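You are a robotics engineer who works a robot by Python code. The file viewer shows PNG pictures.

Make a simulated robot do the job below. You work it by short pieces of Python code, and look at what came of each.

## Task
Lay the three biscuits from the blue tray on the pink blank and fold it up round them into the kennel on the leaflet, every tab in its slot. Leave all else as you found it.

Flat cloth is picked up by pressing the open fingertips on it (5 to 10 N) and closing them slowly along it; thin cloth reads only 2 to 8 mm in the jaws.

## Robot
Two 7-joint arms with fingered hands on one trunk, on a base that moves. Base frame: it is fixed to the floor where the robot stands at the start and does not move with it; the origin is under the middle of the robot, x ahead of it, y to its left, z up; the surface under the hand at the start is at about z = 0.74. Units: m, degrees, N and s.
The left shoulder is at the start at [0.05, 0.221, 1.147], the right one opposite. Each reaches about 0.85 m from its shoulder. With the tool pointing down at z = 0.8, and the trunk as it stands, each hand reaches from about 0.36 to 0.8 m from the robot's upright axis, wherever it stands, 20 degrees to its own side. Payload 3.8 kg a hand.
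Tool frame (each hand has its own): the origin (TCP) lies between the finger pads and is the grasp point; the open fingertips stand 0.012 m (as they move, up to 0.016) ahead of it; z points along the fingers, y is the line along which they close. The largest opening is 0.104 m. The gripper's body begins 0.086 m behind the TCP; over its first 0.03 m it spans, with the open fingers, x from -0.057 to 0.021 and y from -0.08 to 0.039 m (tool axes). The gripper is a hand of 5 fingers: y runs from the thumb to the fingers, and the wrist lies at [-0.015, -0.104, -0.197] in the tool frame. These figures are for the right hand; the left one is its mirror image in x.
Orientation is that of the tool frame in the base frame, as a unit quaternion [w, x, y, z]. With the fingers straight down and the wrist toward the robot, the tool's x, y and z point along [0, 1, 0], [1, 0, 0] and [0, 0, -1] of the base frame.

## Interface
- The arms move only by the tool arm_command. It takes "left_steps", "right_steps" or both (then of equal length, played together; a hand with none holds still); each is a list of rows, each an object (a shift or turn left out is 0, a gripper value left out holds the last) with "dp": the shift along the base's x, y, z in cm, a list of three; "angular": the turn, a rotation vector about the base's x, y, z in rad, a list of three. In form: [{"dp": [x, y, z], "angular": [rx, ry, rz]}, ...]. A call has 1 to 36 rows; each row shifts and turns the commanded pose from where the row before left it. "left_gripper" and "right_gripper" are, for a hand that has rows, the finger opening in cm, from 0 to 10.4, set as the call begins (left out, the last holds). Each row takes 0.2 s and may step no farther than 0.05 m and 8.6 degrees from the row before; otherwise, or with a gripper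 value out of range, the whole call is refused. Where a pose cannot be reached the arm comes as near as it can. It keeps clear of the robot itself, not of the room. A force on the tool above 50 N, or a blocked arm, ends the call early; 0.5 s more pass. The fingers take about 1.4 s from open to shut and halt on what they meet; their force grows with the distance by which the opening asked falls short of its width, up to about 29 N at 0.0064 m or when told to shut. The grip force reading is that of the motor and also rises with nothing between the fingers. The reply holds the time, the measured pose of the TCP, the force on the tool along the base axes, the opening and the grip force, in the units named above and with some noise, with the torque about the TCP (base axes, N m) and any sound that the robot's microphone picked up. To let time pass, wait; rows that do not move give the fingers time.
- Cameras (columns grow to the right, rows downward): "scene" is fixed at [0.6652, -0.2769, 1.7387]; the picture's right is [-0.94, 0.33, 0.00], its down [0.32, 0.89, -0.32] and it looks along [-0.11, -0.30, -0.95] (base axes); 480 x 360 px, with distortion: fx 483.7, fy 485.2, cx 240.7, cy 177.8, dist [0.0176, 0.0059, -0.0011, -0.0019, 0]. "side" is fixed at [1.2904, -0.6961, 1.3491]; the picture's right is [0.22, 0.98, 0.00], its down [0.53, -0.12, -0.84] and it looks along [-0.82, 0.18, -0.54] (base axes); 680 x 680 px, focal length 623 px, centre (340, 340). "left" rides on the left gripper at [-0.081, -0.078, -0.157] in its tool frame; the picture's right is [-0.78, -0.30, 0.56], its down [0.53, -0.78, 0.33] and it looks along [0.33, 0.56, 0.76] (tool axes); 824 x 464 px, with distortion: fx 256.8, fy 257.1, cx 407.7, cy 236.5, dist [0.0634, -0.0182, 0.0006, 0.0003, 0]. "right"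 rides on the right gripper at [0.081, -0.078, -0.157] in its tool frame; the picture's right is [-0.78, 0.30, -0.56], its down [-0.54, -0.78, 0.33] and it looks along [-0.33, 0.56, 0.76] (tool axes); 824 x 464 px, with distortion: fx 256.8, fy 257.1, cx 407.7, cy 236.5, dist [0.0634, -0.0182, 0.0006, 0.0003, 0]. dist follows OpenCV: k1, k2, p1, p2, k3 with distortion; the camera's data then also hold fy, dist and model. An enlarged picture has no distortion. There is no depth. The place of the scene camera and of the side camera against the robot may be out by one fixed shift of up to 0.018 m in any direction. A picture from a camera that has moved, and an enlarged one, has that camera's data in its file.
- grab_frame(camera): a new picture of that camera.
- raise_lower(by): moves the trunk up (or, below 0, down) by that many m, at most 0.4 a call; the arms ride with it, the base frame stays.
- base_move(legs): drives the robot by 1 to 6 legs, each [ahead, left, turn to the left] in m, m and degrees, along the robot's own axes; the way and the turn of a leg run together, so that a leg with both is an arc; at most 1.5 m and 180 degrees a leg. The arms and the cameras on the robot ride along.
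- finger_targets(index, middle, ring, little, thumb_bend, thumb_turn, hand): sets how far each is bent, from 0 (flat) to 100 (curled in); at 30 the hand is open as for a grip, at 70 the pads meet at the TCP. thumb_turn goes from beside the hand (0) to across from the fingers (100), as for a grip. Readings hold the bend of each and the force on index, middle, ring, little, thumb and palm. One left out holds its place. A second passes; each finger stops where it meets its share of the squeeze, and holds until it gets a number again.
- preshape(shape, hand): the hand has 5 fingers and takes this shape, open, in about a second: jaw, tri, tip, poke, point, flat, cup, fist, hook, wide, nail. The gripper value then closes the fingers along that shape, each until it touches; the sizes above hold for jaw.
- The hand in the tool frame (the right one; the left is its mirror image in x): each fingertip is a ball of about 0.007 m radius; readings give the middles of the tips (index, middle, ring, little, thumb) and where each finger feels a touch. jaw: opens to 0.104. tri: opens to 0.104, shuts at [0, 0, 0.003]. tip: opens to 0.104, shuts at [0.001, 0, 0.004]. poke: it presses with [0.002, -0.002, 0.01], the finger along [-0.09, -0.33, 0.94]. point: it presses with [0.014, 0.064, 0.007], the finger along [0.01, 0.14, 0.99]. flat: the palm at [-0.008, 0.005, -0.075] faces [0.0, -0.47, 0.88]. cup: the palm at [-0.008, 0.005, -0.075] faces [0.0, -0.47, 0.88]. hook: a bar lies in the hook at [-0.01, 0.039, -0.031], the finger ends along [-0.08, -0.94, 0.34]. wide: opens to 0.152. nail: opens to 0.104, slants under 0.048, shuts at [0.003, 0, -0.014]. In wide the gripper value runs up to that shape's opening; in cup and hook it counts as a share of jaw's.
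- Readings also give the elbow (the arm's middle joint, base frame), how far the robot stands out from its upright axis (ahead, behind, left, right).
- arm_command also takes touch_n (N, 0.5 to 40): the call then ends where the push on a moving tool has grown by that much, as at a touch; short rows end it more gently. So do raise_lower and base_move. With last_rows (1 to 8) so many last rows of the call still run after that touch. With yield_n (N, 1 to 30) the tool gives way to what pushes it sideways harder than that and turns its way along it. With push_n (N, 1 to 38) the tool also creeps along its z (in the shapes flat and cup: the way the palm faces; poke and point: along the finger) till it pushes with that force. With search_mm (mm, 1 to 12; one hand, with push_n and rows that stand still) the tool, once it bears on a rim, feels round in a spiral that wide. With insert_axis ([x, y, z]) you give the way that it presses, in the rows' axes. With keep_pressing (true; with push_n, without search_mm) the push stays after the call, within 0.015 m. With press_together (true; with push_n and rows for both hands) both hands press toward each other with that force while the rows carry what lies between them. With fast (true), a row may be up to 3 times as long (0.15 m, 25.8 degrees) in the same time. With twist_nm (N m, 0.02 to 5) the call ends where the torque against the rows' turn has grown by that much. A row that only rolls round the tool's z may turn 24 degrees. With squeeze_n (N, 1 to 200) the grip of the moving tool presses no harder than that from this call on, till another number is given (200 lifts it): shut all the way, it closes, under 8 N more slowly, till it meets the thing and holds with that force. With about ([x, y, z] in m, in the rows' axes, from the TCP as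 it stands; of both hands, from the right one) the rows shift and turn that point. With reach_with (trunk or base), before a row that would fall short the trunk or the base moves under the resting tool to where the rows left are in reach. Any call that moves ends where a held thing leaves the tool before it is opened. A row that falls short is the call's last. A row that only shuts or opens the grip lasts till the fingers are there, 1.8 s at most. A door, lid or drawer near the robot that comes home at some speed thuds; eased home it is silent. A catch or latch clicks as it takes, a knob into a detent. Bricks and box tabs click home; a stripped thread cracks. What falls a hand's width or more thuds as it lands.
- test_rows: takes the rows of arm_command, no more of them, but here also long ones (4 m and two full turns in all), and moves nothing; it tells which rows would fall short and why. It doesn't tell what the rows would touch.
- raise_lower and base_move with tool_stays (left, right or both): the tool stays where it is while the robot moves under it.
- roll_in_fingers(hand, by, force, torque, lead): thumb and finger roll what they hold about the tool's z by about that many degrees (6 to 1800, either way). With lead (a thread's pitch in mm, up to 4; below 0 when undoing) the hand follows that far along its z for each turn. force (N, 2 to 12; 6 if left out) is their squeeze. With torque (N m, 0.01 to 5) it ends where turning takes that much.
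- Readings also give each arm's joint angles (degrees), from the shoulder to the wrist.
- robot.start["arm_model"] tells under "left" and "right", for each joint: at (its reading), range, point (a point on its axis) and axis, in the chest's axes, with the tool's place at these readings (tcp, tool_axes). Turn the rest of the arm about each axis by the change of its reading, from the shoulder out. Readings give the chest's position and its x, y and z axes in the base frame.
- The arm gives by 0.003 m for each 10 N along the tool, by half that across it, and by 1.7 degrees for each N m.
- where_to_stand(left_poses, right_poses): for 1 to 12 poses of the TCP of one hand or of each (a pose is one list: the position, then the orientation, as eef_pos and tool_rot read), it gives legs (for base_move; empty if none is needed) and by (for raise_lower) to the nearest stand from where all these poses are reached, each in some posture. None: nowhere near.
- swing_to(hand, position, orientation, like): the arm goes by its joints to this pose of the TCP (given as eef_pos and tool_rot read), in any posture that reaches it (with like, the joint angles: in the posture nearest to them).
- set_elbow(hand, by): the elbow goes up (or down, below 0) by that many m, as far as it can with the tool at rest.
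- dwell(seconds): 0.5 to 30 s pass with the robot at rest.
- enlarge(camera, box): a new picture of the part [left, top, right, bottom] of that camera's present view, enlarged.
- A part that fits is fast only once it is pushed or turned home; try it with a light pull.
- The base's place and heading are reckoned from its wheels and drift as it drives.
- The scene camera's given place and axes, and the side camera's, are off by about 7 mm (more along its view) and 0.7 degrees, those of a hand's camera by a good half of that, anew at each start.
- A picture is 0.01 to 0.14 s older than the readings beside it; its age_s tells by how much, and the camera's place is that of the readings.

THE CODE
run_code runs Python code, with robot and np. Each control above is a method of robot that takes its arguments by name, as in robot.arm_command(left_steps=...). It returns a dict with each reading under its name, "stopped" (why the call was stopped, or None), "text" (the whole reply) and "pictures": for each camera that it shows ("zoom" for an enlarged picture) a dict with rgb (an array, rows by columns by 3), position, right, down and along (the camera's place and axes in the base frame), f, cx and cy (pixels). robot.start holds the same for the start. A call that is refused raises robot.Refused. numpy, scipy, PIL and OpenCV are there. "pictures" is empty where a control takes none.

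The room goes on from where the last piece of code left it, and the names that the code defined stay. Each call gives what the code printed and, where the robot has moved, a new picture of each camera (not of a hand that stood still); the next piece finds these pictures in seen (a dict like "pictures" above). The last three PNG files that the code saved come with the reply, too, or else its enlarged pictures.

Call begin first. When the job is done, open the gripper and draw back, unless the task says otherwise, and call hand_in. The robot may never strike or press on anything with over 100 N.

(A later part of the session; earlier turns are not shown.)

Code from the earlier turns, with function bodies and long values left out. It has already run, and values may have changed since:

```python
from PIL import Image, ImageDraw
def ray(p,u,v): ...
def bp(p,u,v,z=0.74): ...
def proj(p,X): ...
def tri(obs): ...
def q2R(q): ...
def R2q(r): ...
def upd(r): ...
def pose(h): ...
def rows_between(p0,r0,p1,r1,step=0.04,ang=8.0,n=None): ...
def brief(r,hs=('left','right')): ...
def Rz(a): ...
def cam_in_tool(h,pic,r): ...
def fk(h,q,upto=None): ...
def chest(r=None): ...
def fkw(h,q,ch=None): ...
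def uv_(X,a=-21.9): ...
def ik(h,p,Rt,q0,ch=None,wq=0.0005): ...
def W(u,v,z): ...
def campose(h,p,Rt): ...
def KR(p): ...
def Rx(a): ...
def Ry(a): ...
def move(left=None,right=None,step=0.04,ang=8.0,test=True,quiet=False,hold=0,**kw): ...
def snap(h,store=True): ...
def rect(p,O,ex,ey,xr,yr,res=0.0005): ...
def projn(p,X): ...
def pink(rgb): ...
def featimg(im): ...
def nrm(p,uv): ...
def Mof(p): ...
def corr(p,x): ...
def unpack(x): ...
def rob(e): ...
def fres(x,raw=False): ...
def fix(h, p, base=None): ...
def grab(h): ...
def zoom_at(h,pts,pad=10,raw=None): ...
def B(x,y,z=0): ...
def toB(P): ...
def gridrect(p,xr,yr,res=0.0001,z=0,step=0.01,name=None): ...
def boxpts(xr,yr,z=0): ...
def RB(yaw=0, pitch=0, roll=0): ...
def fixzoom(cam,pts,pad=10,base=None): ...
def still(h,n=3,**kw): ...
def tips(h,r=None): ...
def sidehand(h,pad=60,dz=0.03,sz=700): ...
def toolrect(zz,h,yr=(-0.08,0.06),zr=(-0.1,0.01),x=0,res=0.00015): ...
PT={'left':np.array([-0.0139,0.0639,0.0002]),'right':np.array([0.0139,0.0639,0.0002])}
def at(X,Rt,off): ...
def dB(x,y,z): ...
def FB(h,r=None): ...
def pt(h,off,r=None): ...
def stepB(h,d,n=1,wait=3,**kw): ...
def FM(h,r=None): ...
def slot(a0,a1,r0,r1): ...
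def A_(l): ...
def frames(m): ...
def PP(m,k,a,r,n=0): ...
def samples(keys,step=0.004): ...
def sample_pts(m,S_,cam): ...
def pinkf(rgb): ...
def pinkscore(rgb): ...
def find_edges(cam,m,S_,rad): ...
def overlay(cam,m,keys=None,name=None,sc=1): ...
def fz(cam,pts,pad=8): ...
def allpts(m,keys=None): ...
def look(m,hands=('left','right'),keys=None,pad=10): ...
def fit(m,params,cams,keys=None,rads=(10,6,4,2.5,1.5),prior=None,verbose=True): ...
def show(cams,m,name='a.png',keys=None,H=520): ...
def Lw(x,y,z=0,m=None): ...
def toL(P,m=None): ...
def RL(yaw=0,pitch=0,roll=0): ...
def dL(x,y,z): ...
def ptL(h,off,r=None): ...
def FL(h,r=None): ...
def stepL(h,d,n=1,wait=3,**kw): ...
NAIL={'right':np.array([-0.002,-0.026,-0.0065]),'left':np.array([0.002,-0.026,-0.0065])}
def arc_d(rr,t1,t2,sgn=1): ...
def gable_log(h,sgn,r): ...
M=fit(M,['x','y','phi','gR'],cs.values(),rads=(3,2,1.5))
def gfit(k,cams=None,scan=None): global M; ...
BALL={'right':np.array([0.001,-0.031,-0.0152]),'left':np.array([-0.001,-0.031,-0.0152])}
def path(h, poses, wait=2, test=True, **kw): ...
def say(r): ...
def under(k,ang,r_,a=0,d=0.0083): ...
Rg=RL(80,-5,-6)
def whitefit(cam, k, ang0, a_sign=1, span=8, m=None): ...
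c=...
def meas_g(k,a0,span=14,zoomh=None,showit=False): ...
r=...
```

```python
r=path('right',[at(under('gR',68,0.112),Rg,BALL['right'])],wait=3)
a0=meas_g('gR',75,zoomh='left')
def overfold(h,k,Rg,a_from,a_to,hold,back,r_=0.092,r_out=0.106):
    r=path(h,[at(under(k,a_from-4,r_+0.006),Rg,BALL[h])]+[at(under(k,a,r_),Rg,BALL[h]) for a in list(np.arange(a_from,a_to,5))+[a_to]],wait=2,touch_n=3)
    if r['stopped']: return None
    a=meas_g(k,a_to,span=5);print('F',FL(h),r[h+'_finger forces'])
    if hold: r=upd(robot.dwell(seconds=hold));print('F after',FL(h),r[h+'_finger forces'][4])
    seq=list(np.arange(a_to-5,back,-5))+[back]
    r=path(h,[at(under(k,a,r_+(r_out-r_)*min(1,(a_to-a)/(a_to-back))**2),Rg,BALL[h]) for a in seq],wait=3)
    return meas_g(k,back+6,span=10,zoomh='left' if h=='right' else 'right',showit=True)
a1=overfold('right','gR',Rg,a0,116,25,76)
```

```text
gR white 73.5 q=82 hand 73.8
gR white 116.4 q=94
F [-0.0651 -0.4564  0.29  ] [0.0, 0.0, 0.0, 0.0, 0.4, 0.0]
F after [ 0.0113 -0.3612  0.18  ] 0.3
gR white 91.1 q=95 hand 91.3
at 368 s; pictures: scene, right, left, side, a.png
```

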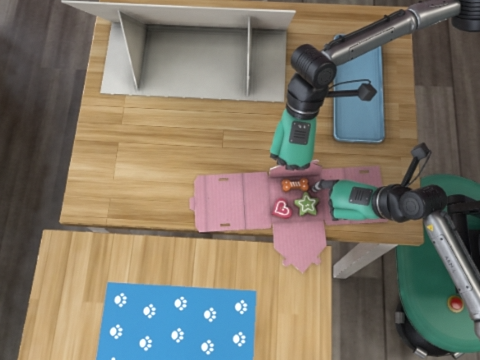

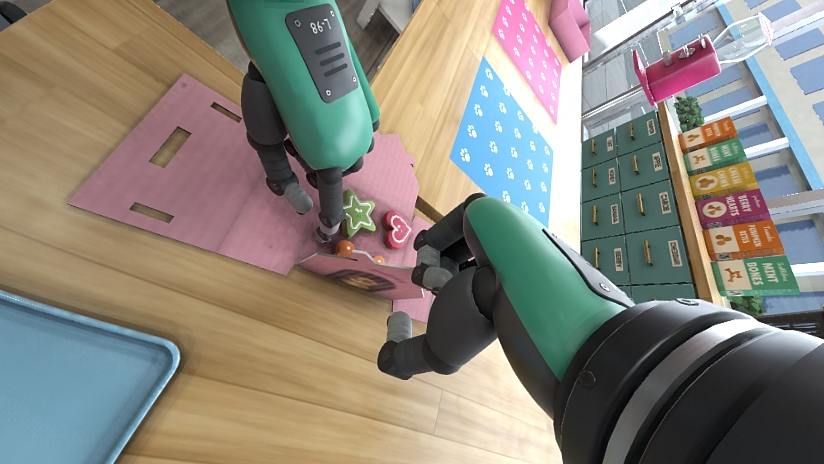

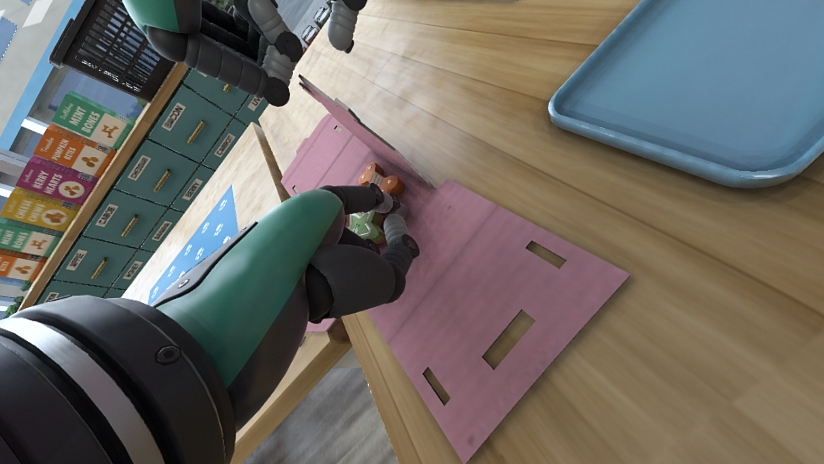

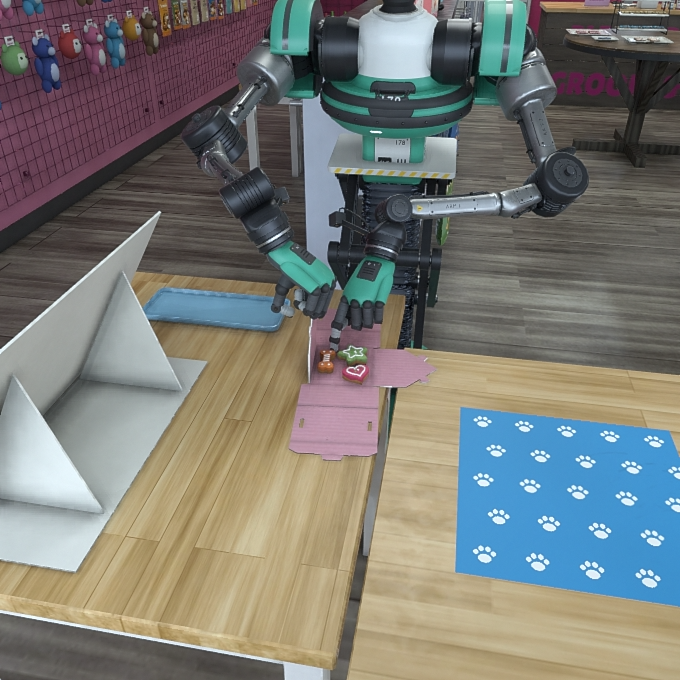

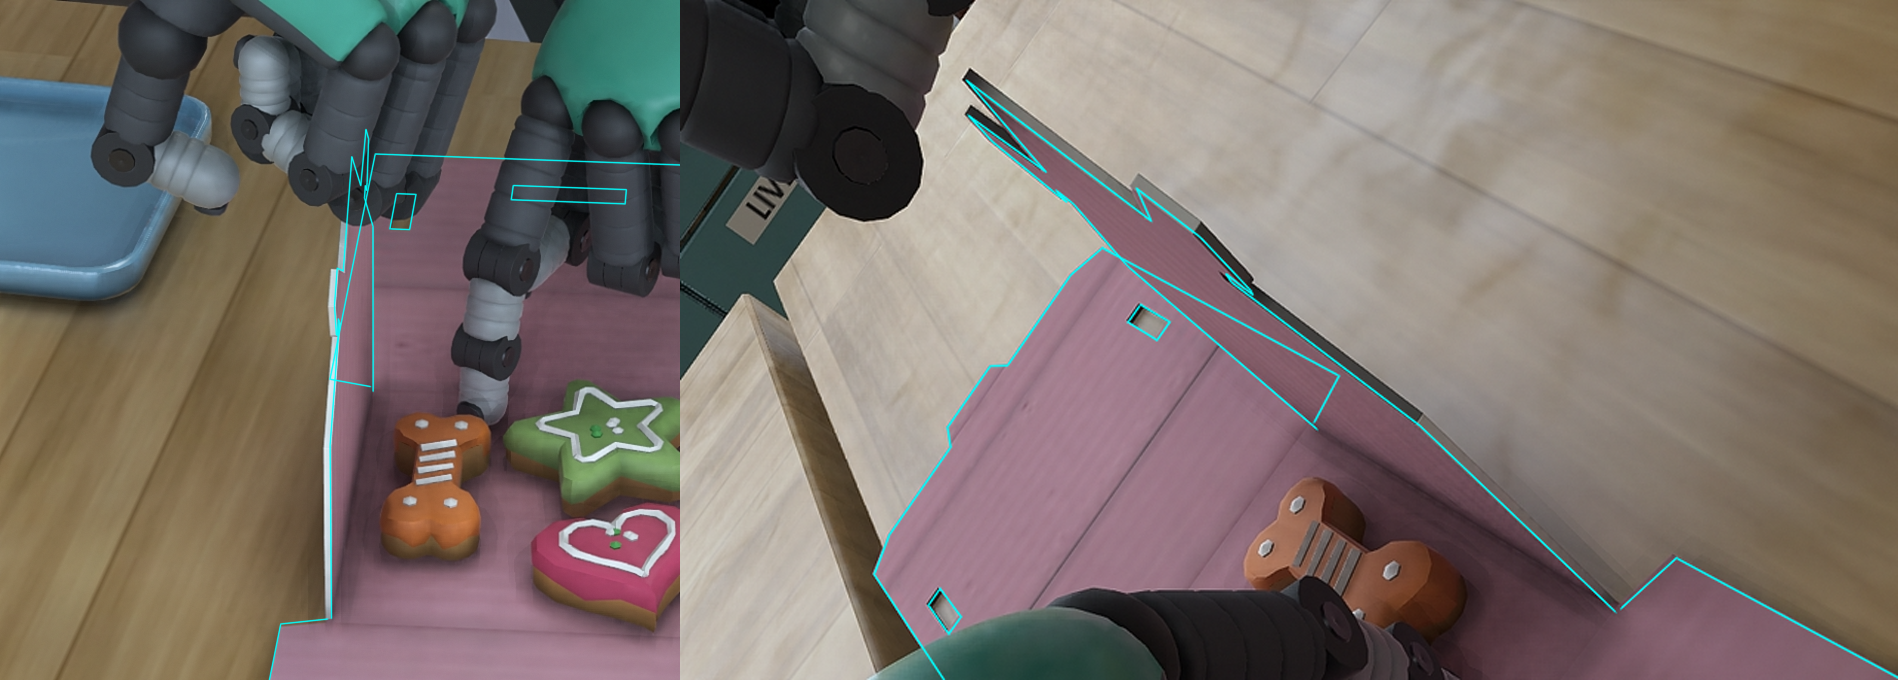

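```python
r=move(right=at(Lw(-0.01,-0.10,0.15),Rg,BALL['right']),step=0.015,quiet=True)
r=stepL('left',(-0.008,0,0.03),n=5,wait=0);r=stepL('left',(-0.04,0.03,0.08),n=4,wait=0)
r=move(left=(Lw(-0.06,0.17,0.12),RL(-60)),quiet=True)
r=upd(robot.preshape(shape='point',hand='right'))
r=upd(robot.preshape(shape='nail',hand='left'));r=still('left',4,left_gripper=4.6)
r=upd(robot.finger_targets(index=97,middle=100,ring=100,little=100,hand='left'));r=upd(robot.dwell(seconds=1.5))
print(r['left_fingertips'],r['left_bend'],r['right_fingertips'],r['right_bend'])
cs=look(M);M=fit(M,['x','y','phi'],cs.values(),keys=['gL','wN','rN','wF','rF','fl','tb'],rads=(3,2,1.5));meas_g('gR',91);show(cs.values(),M)
```

```text
[[-0.0048, -0.0102, -0.0533], [0.01, -0.0071, -0.0566], [0.0239, -0.0096, -0.0621], [0.0365, -0.0086, -0.067], [-0.0017, -0.0313, -0.0156]] [97.0, 100.0, 100.0, 100.0, 40.0, 100.0] [[0.0143, 0.0633, 0.0], [-0.0089, -0.0071, -0.0586], [-0.0244, -0.0108, -0.0615], [-0.0368, -0.0101, -0.0674], [0.0189, 0.03, -0.0271]] [28.0, 100.0, 100.0, 100.0, 98.0, 87.0]
fit {'x': np.float64(-5.17), 'y': np.float64(4.64), 'phi': np.float64(1.72)} [321, 273, 192, 261]
gR white 90.7 q=121
at 381 s; pictures: scene, right, left, side, a.png
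```

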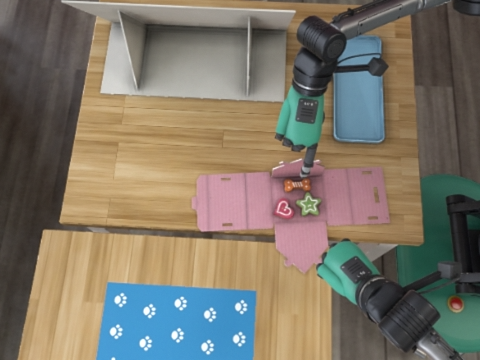

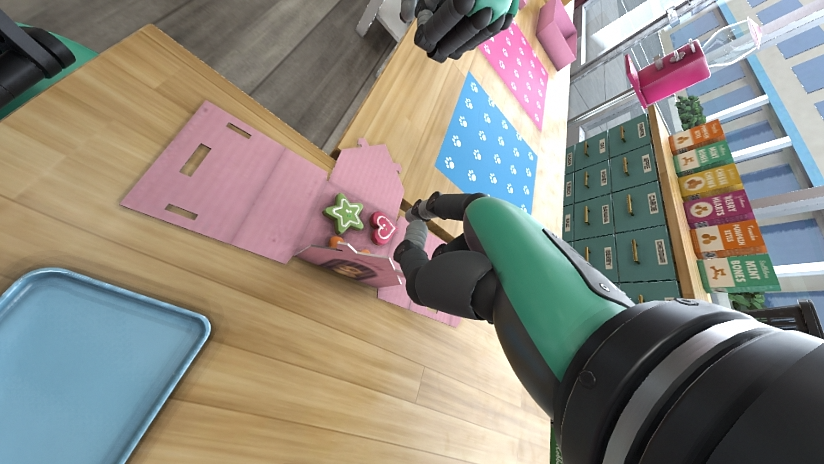

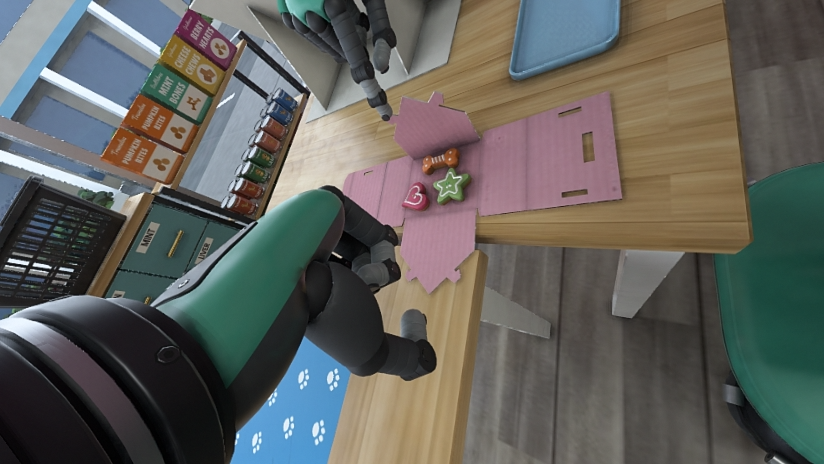

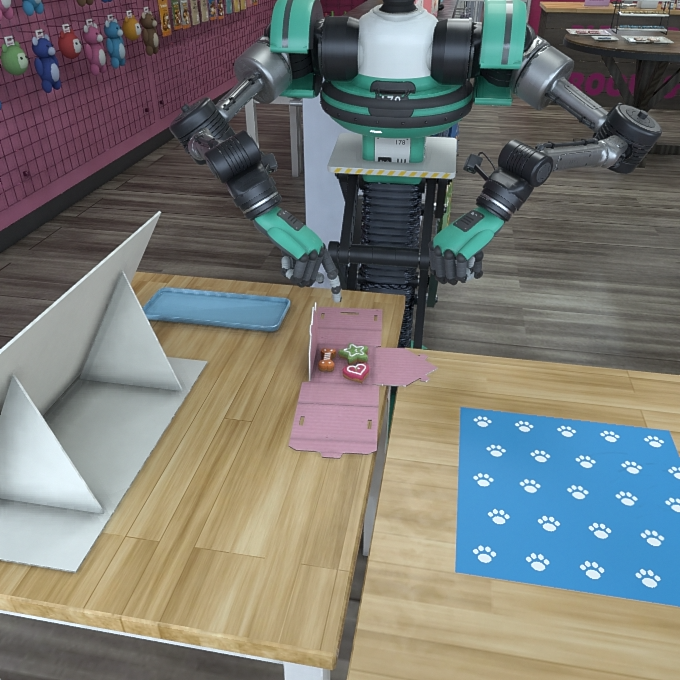

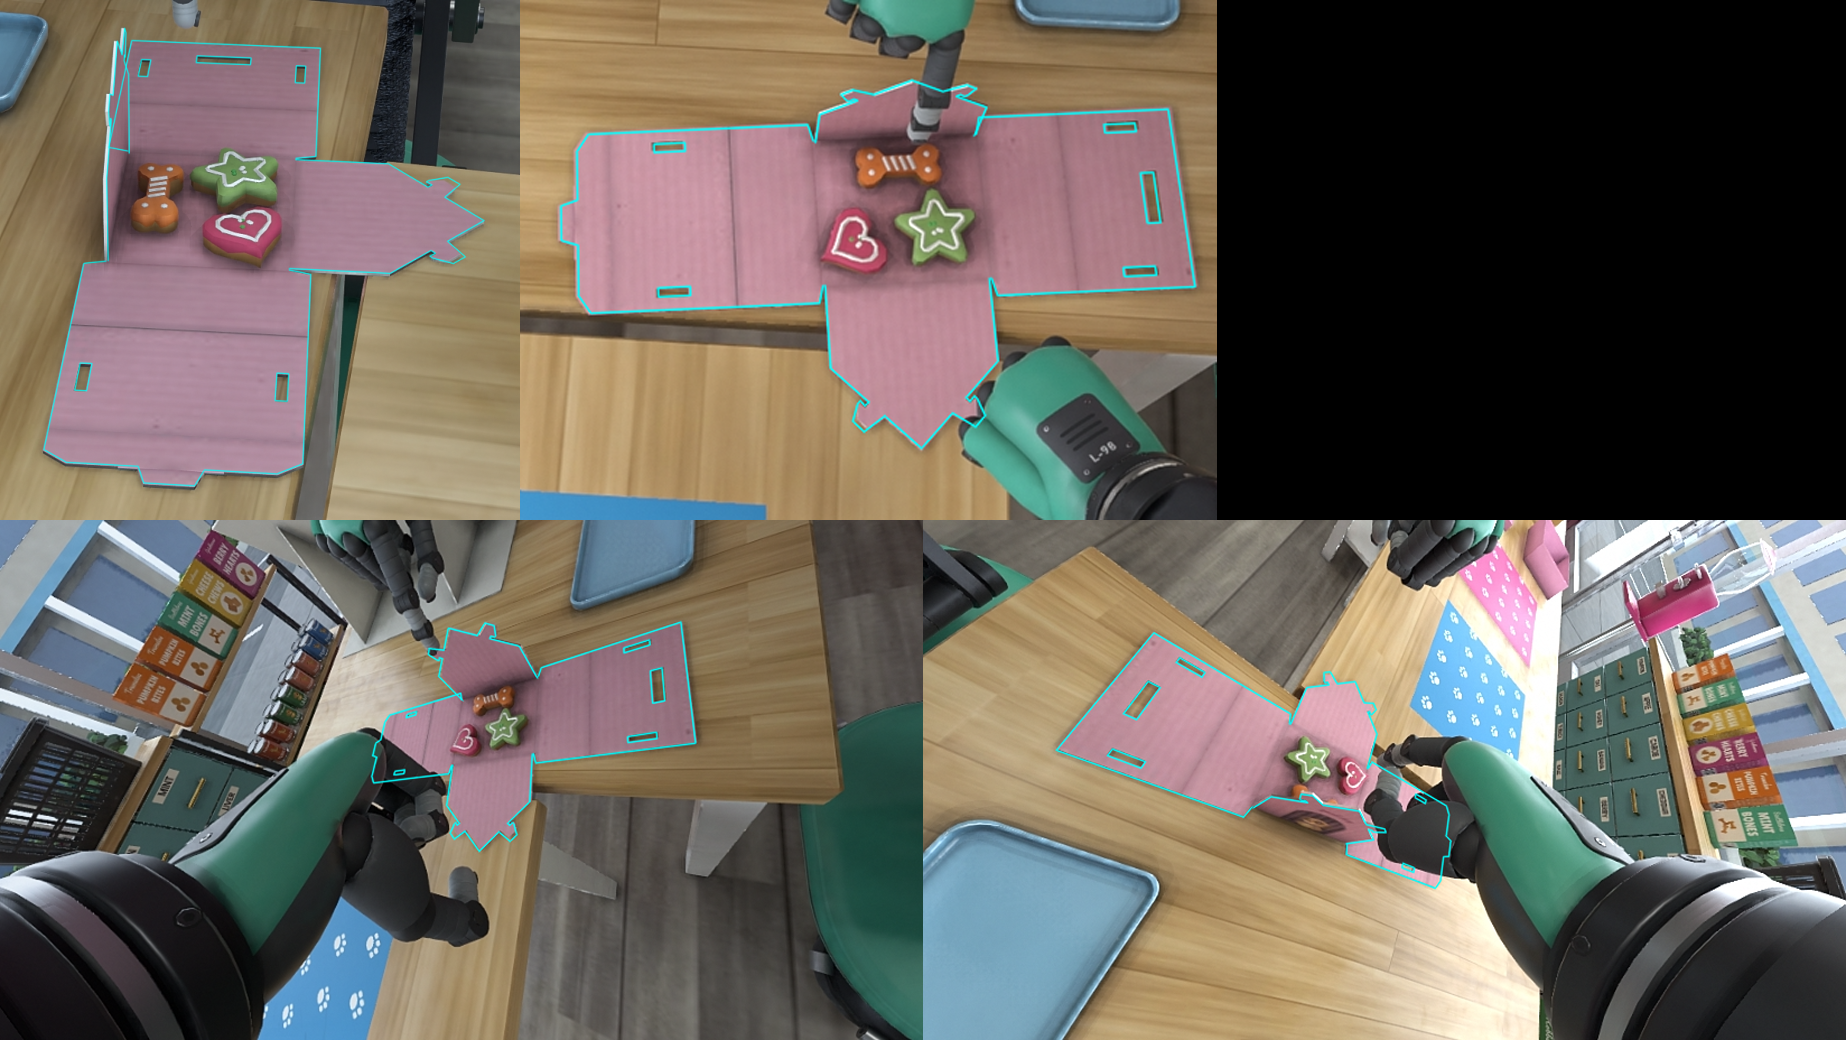

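```python
def press(h,X,Rt,N=8,z0=0.02,off=None):
    off=PT[h] if off is None else off
    r=move(**{h:at(X+[0,0,z0],Rt,off)},step=0.01,hold=1,quiet=True,touch_n=4)
    if r['stopped']: print('touched on the way',r['stopped']);return r
    e=X+[0,0,z0]-(pose(h)[0]+pose(h)[1].apply(off));e[2]=0
    r=upd(robot.arm_command(**{h+'_steps':[{'dp':[float(a) for a in e*100]}]+[{'dp':[0,0,-0.15]}]*int((z0+0.002)/0.0015)},touch_n=2));print('touch' if r['stopped'] else 'NO TOUCH',toL(tips(h)[0])*1000)
    if r['stopped']:
        r=still(h,8,push_n=N,keep_pressing=True);print('pressing',toL(tips(h)[0])*1000,FL(h),r[h+'_finger forces'])
    return r
Rh=RL(10)
r=move(right=at(Lw(-0.06,-0.012,0.14),Rh,PT['right']),step=0.02,quiet=True)
r=move(right=at(Lw(-0.055,-0.013,0.05),Rh,PT['right']),step=0.02,quiet=True)
r=press('right',Lw(-0.044,-0.014,0),Rh)
Rn=RL(-80,-5,6)
r=move(left=at(Lw(-0.021,0.151,0.03),Rn,NAIL['left']),hold=1,quiet=True)
r=move(left=at(Lw(-0.021,0.151,0.005),Rn,NAIL['left']),step=0.005,hold=2,quiet=True);print(ptL('left',NAIL['left'])*1000)
r=upd(robot.arm_command(left_steps=[{'dp':[0,0,-0.07]}]*16,touch_n=1.8));print(r['stopped']);r=still('left');print(ptL('left',NAIL['left'])*1000,FL('left'),r.get('left_touch'))
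cs=look(M);M=fit(M,['x','y','phi'],cs.values(),keys=['gL','wN','rN','wF','rF','fl','tb'],rads=(3,2,1.5));print(ptL('left',NAIL['left'])*1000)
Image.fromarray(zoom_at('left',[Lw(-0.02,0.145,0.005)],45)['rgb']).save('b.png')
```

```text
touch [-44.7487 -12.9478   5.4266]
pressing [-43.9427 -12.4779   3.9675] [-1.468  -0.6396  6.04  ] [7.4, 0.0, 0.1, 0.0, 0.0, 0.0]
[-19.6708 153.1696   3.9452]
stopped in row 13 (left hand): the force on the tool changed by as much as was asked; the commanded pose now lies on the row's line, as far along as the tool got
[-21.1748 153.6573  -1.5548] [-0.3161  0.1138  0.75  ] [None, None, None, None, [0.0025, -0.0251, -0.006]]
fit {'x': np.float64(-3.74), 'y': np.float64(4.78), 'phi': np.float64(1.72)} [280, 222, 113, 281]
[-22.6171 153.5577  -1.5548]
at 399 s; pictures: scene, right, left, side, b.png
```

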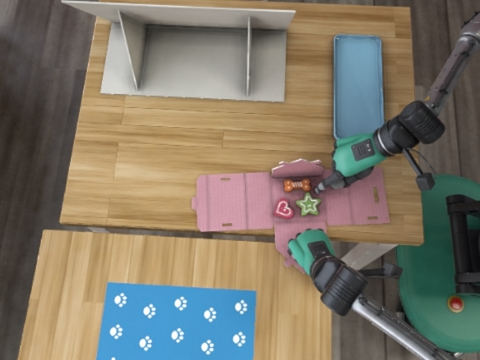

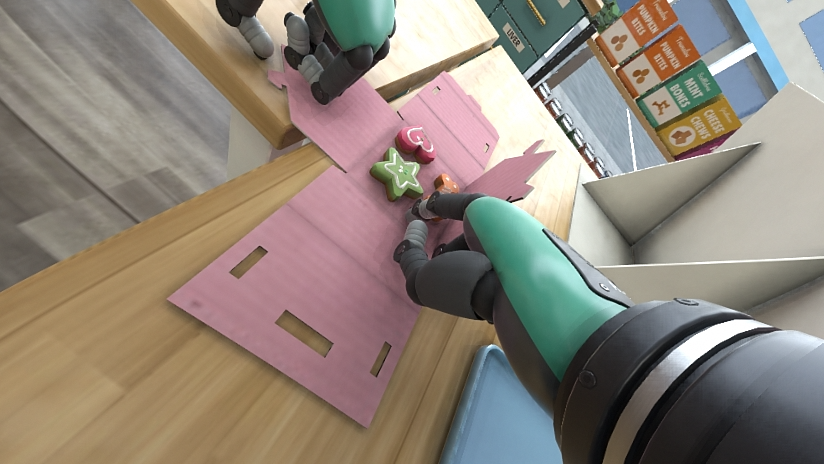

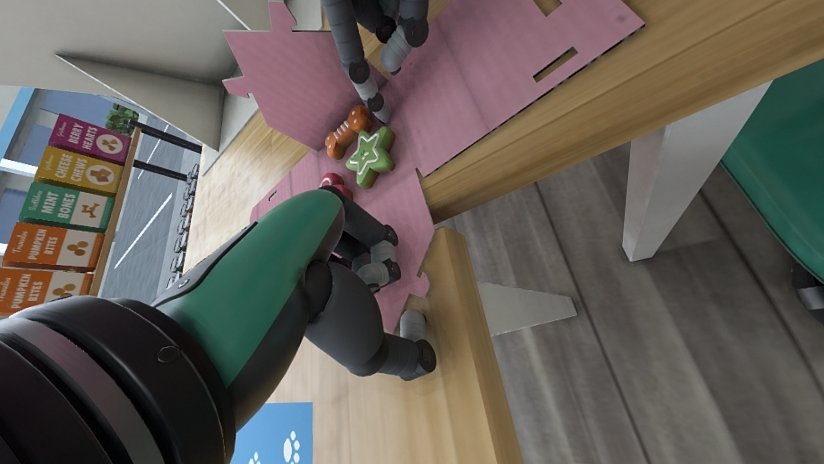

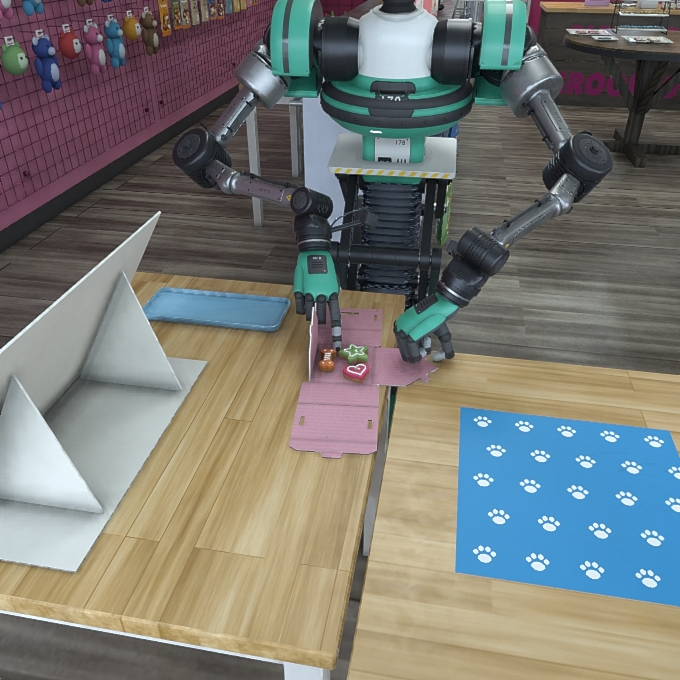

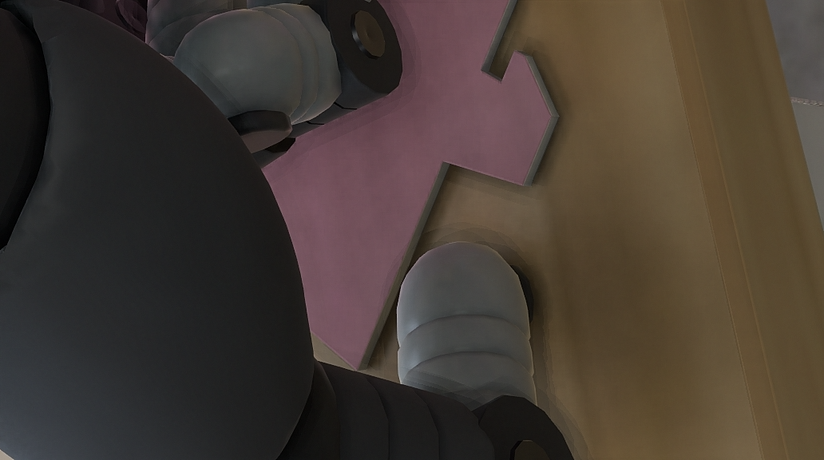

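```python
r=stepL('left',(0.001,-0.008,0.0),n=5)
for i in range(16):
    F=FL('left');print(i,np.round(ptL('left',NAIL['left'])*1000,1),F,r.get('left_touch',[0]*5)[-1])
    if F[1]>4.3: break
    r=stepL('left',(-0.0001,-0.001,-0.0002 if F[2]<0.8 else 0))
th=0.0
if F[1]>4.3:
  for dth in [1,1,1,2,2,3,3,3,4,4,4,4,4,4,5,5]:
    r=stepL('left',arc_d(0.09,th,th+dth,-1),n=2);th+=dth
    ang,Fr,Ft=gable_log('left',-1,r)
    if Fr>7 or (Fr<0.4 and r['left_finger forces'][4]<0.2): break
Image.fromarray(fz('side',[Lw(0,0.1,0.03)],55)['rgb']).save('a.png')
```

```text
0 [-20.4 143.9  -1.8] [-0.3887 -0.3048 -0.29  ] 0
1 [-19.8 143.5  -1.8] [-0.2129  0.3955  0.27  ] [0.0019, -0.0247, -0.0058]
2 [-20.1 143.5  -1.8] [ 0.0468  0.1916 -0.16  ] 0
3 [-20.8 143.2  -2.2] [0.493  0.5137 1.56  ] [0.0028, -0.0257, -0.0053]
4 [-20.9 141.5  -1.9] [0.6415 0.5061 2.17  ] [0.0026, -0.0252, -0.0061]
5 [-20.8 140.9  -1.5] [-0.563   1.2822  2.92  ] [0.0011, -0.0261, -0.0069]
6 [-20.6 140.6  -1.7] [0.5673 2.9064 3.31  ] [0.0, -0.0255, -0.0073]
7 [-20.4 139.8  -1.7] [0.0632 3.5066 3.11  ] [-0.0002, -0.0267, -0.0067]
8 [-20.3 139.4  -1.6] [-0.2003  3.6885  3.65  ] [-0.0008, -0.0263, -0.007]
9 [-20.7 137.7  -0.5] [0.5904 4.5318 3.22  ] [-0.0019, -0.0265, -0.0063]
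ang -0.1 [-20.9 138.9  -2.2] [0.4 2.9 1. ] Fr 2.86 Ft -1.04 [-0.0031, -0.0285, -0.0081]
ang 1.6 [-20.8 137.2   0.5] [ 0.9  2.8 -0.1] Fr 2.82 Ft 0.15 [-0.0044, -0.0281, -0.0088]
ang 2.6 [-20.5 138.2   1.9] [ 0.3  2.8 -0.2] Fr 2.77 Ft 0.34 [-0.0054, -0.0281, -0.0074]
ang 4.3 [-21.7 136.8   4.5] [ 0.6  4.  -0. ] Fr 3.96 Ft 0.33 [-0.0038, -0.0292, -0.0082]
ang 6.3 [-21.1 136.    7.4] [ 0.3  3.3 -0.4] Fr 3.26 Ft 0.77 [-0.0051, -0.0292, -0.008]
ang 10.1 [-19.7 136.2  13.4] [0.4 3.7 0.3] Fr 3.70 Ft 0.36 [-0.0037, -0.0291, -0.0079]
ang 12.1 [-20.3 135.4  16.2] [0.2 3.4 0.2] Fr 3.34 Ft 0.50 [-0.004, -0.0284, -0.0068]
ang 14.5 [-21.3 134.1  19.8] [-0.2  3.1 -0.5] Fr 2.92 Ft 1.24 [-0.0044, -0.0284, -0.0068]
ang 20.5 [-20.9 131.4  28.4] [ 0.3  2.3 -0.3] Fr 2.08 Ft 1.11 [-0.0036, -0.0275, -0.0067]
ang 24.8 [-19.6 128.3  34.3] [-0.6  2.1  0. ] Fr 1.94 Ft 0.86 [-0.0038, -0.0279, -0.0081]
ang 28.9 [-21.2 126.4  40.3] [ 0.6  1.4 -0.3] Fr 1.09 Ft 0.93 [-0.0047, -0.0272, -0.0079]
ang 33.0 [-20.6 123.   45.5] [0.4 2.5 0.5] Fr 2.33 Ft 0.95 [-0.0053, -0.027, -0.0085]
ang 37.1 [-20.8 120.7  51.5] [0.6 2.3 0.7] Fr 2.22 Ft 0.86 [-0.0049, -0.0283, -0.0077]
ang 41.1 [-20.7 115.6  55.3] [0.7 1.6 0.3] Fr 1.43 Ft 0.81 [-0.0051, -0.0277, -0.0079]
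ang 46.3 [-19.8 110.4  61.4] [ 0.7  0.7 -0.3] Fr 0.27 Ft 0.70 [-0.0058, -0.0265, -0.0095]
ang 51.6 [-21.2 104.5  66.8] [0.7 1.1 0.6] Fr 1.17 Ft 0.50 [-0.0066, -0.0271, -0.009]
at 428 s; pictures: scene, right, left, side, a.png
```

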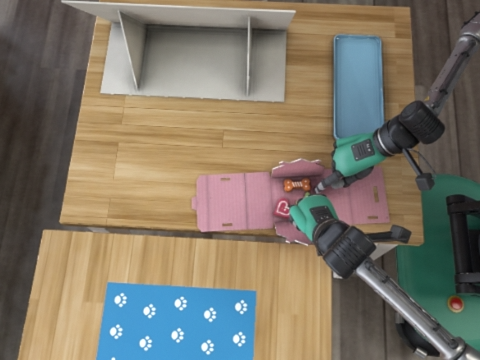

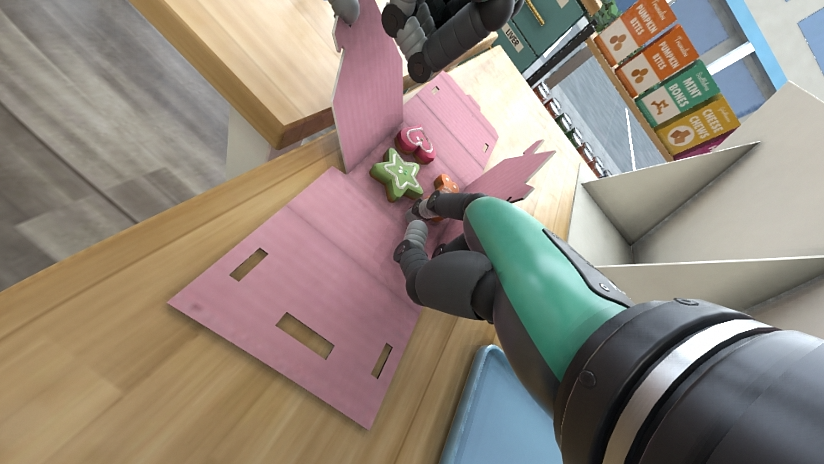

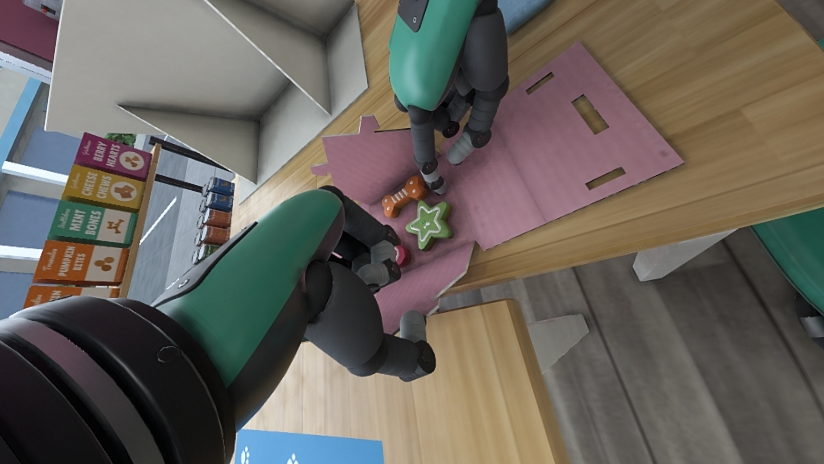

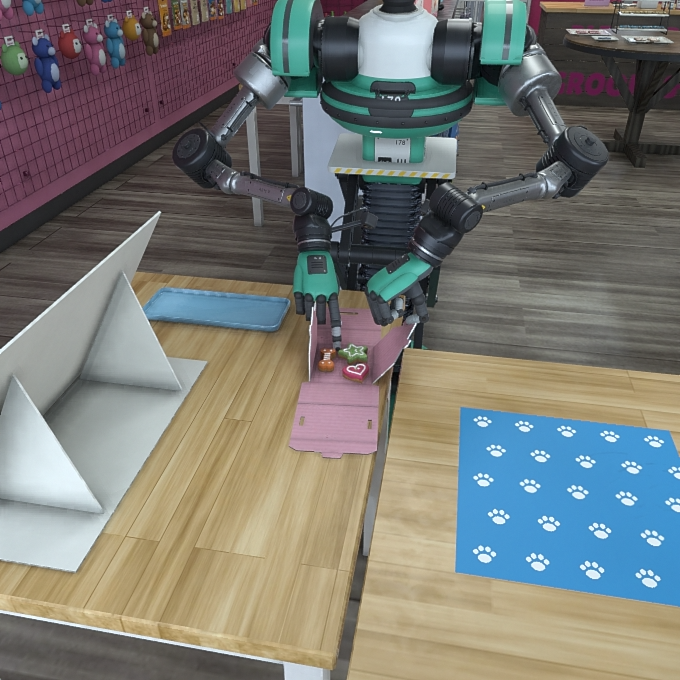

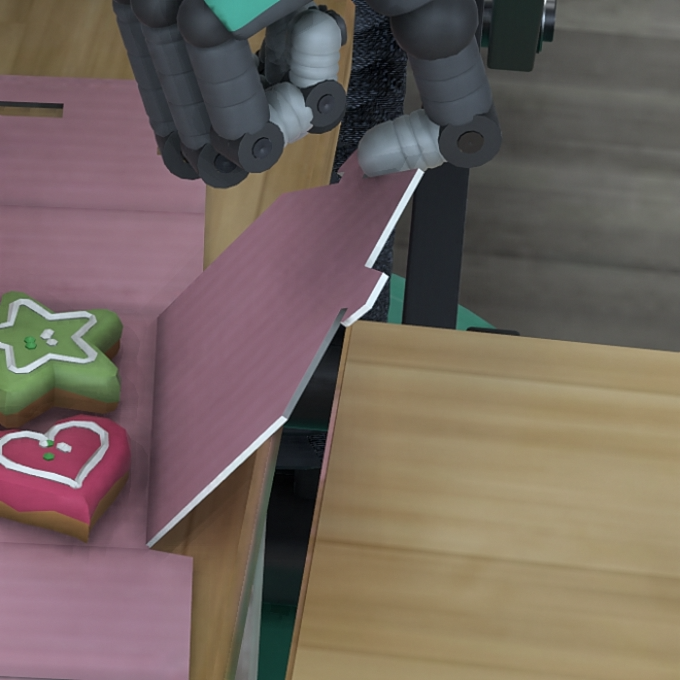

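```python
r=stepL('left',arc_d(0.09,51,42,-1)+np.array([0,0.0008,0.0008]),n=3)
r=stepL('left',np.array([-0.002,0.016,0.014]),n=4)
c=gfit('gL',[fz('side',[Lw(0,0.1,0.04)],60),grab('right')[0]],np.arange(10,45,1.5))
a0=M['gL'];Rgl=RL(-80,-5,6)
assert 20<a0<35
path('left',[at(under('gL',a0,0.128,d=0.012),Rgl,BALL['left']),at(under('gL',a0,0.092,d=0.012),Rgl,BALL['left'])],_step=0.008)
print(toL(tips('left')[4])*1000,toL(under('gL',a0,0.092,d=0.012))*1000,FL('left'))
for seg in (np.arange(30,61,5),np.arange(65,91,5),[95,100,105,110]):
    r=path('left',[at(under('gL',a,0.092),Rgl,BALL['left']) for a in seg],wait=3,touch_n=3)
    print(seg[-1],toL(tips('left')[4])*1000,toL(under('gL',seg[-1],0.092))*1000,FL('left'),r['left_finger forces'],r['time'])
    if r['stopped']: break
meas_g('gL',110,span=6,zoomh='right',showit=True);meas_g('gR',91,span=5)
```

```text
fit {'gL': np.float64(27.99)} [63, 40]
[  1.8507 137.7751  29.6062] [ -0.     136.871   31.7797] [ 0.1196  0.1926 -0.06  ]
60 [  1.3821 101.818   74.9062] [ -0.     103.188   74.7243] [-0.125   0.7978 -0.8   ] [0.1, 0.1, 0.0, 0.0, 0.7, 0.0] 437.5
90 [-0.4278 57.4157 91.1808] [ 0.  58.3 91.2] [-0.0884  0.4329 -0.26  ] [0.0, 0.1, 0.1, 0.0, 0.5, 0.1] 440.5
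110 [ 0.3169 27.1488 87.2808] [ 0.     26.3336 88.4905] [ 0.1548  0.6313 -0.46  ] [0.1, 0.1, 0.1, 0.0, 0.4, 0.0] 442.5
gL white 109.7 q=53 hand 110.7
gR white 90.4 q=104
at 443 s; pictures: scene, left, side, a.png
```

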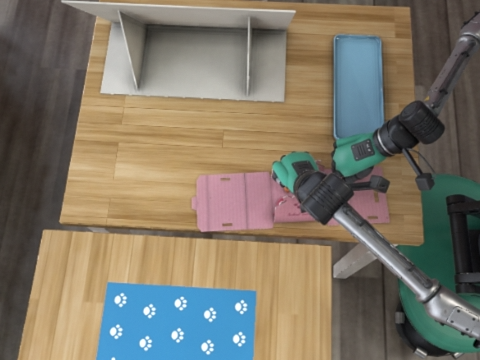

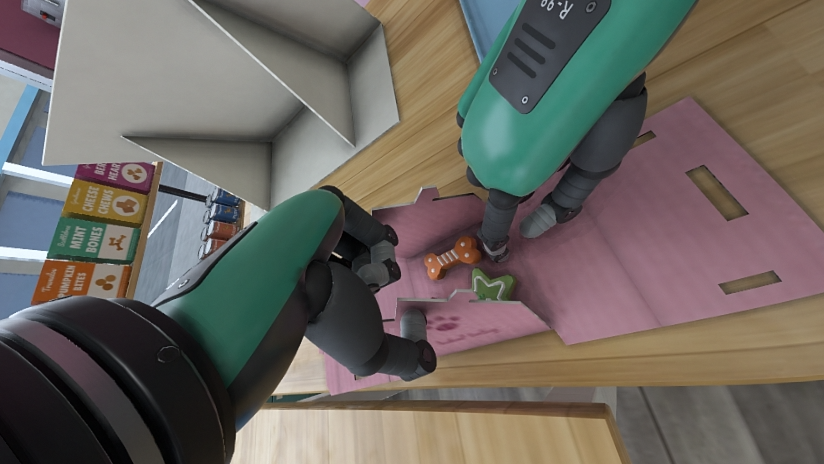

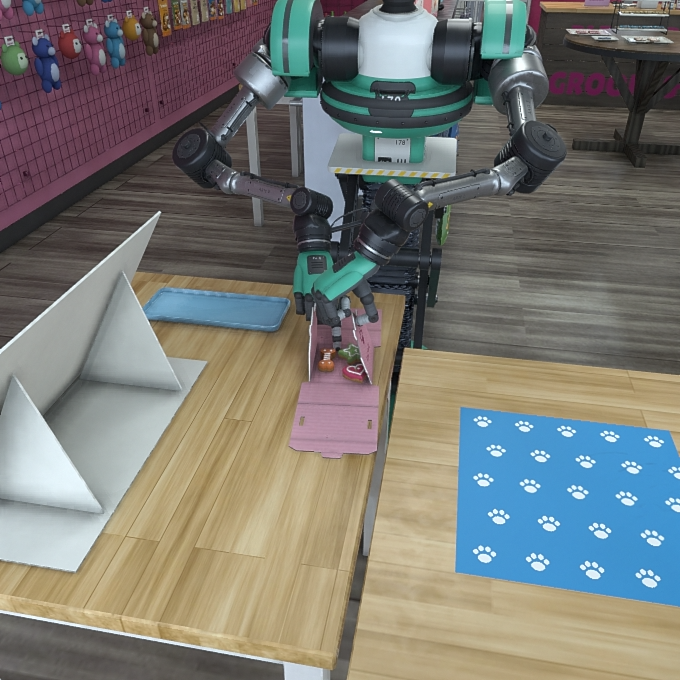

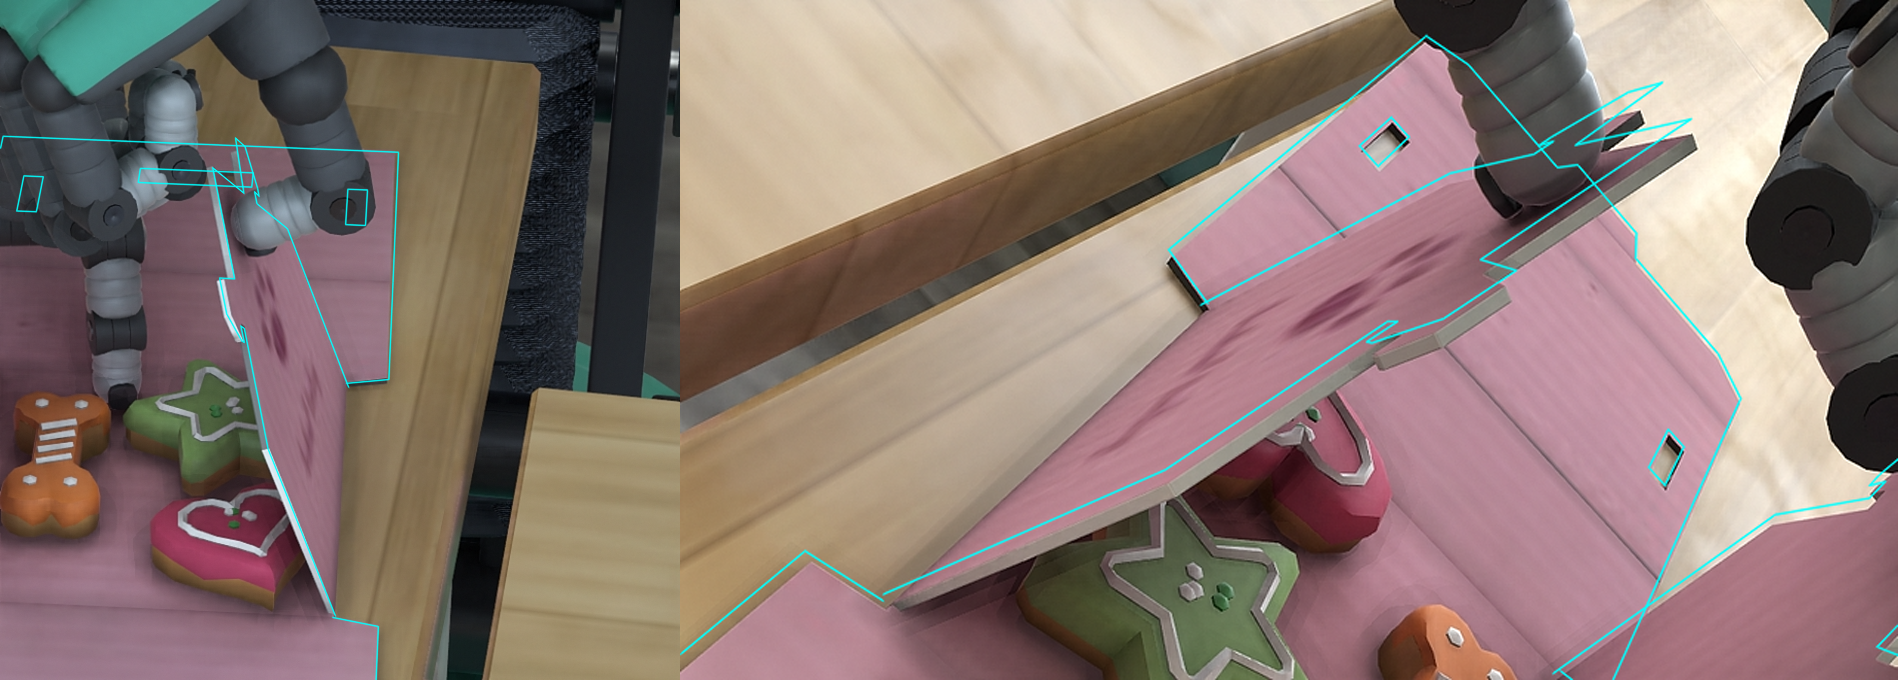

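```python
r=upd(robot.dwell(seconds=30));r=upd(robot.dwell(seconds=5));print(FL('left'))
def backoff(h,k,Rg,a_to,back,r_=0.092,r_out=0.108):
    seq=list(np.arange(a_to-5,back,-5))+[back]
    r=path(h,[at(under(k,a,r_+(r_out-r_)*min(1,(a_to-a)/(a_to-back))**2),Rg,BALL[h]) for a in seq],wait=3)
    return meas_g(k,back+8,span=10,zoomh='left' if h=='right' else 'right',showit=True)
backoff('left','gL',Rgl,110,76)
```

```text
[-0.1438  0.27    0.01  ]
gL white 85.8 q=78 hand 86.8
at 480 s; pictures: scene, right, left, side, a.png
```

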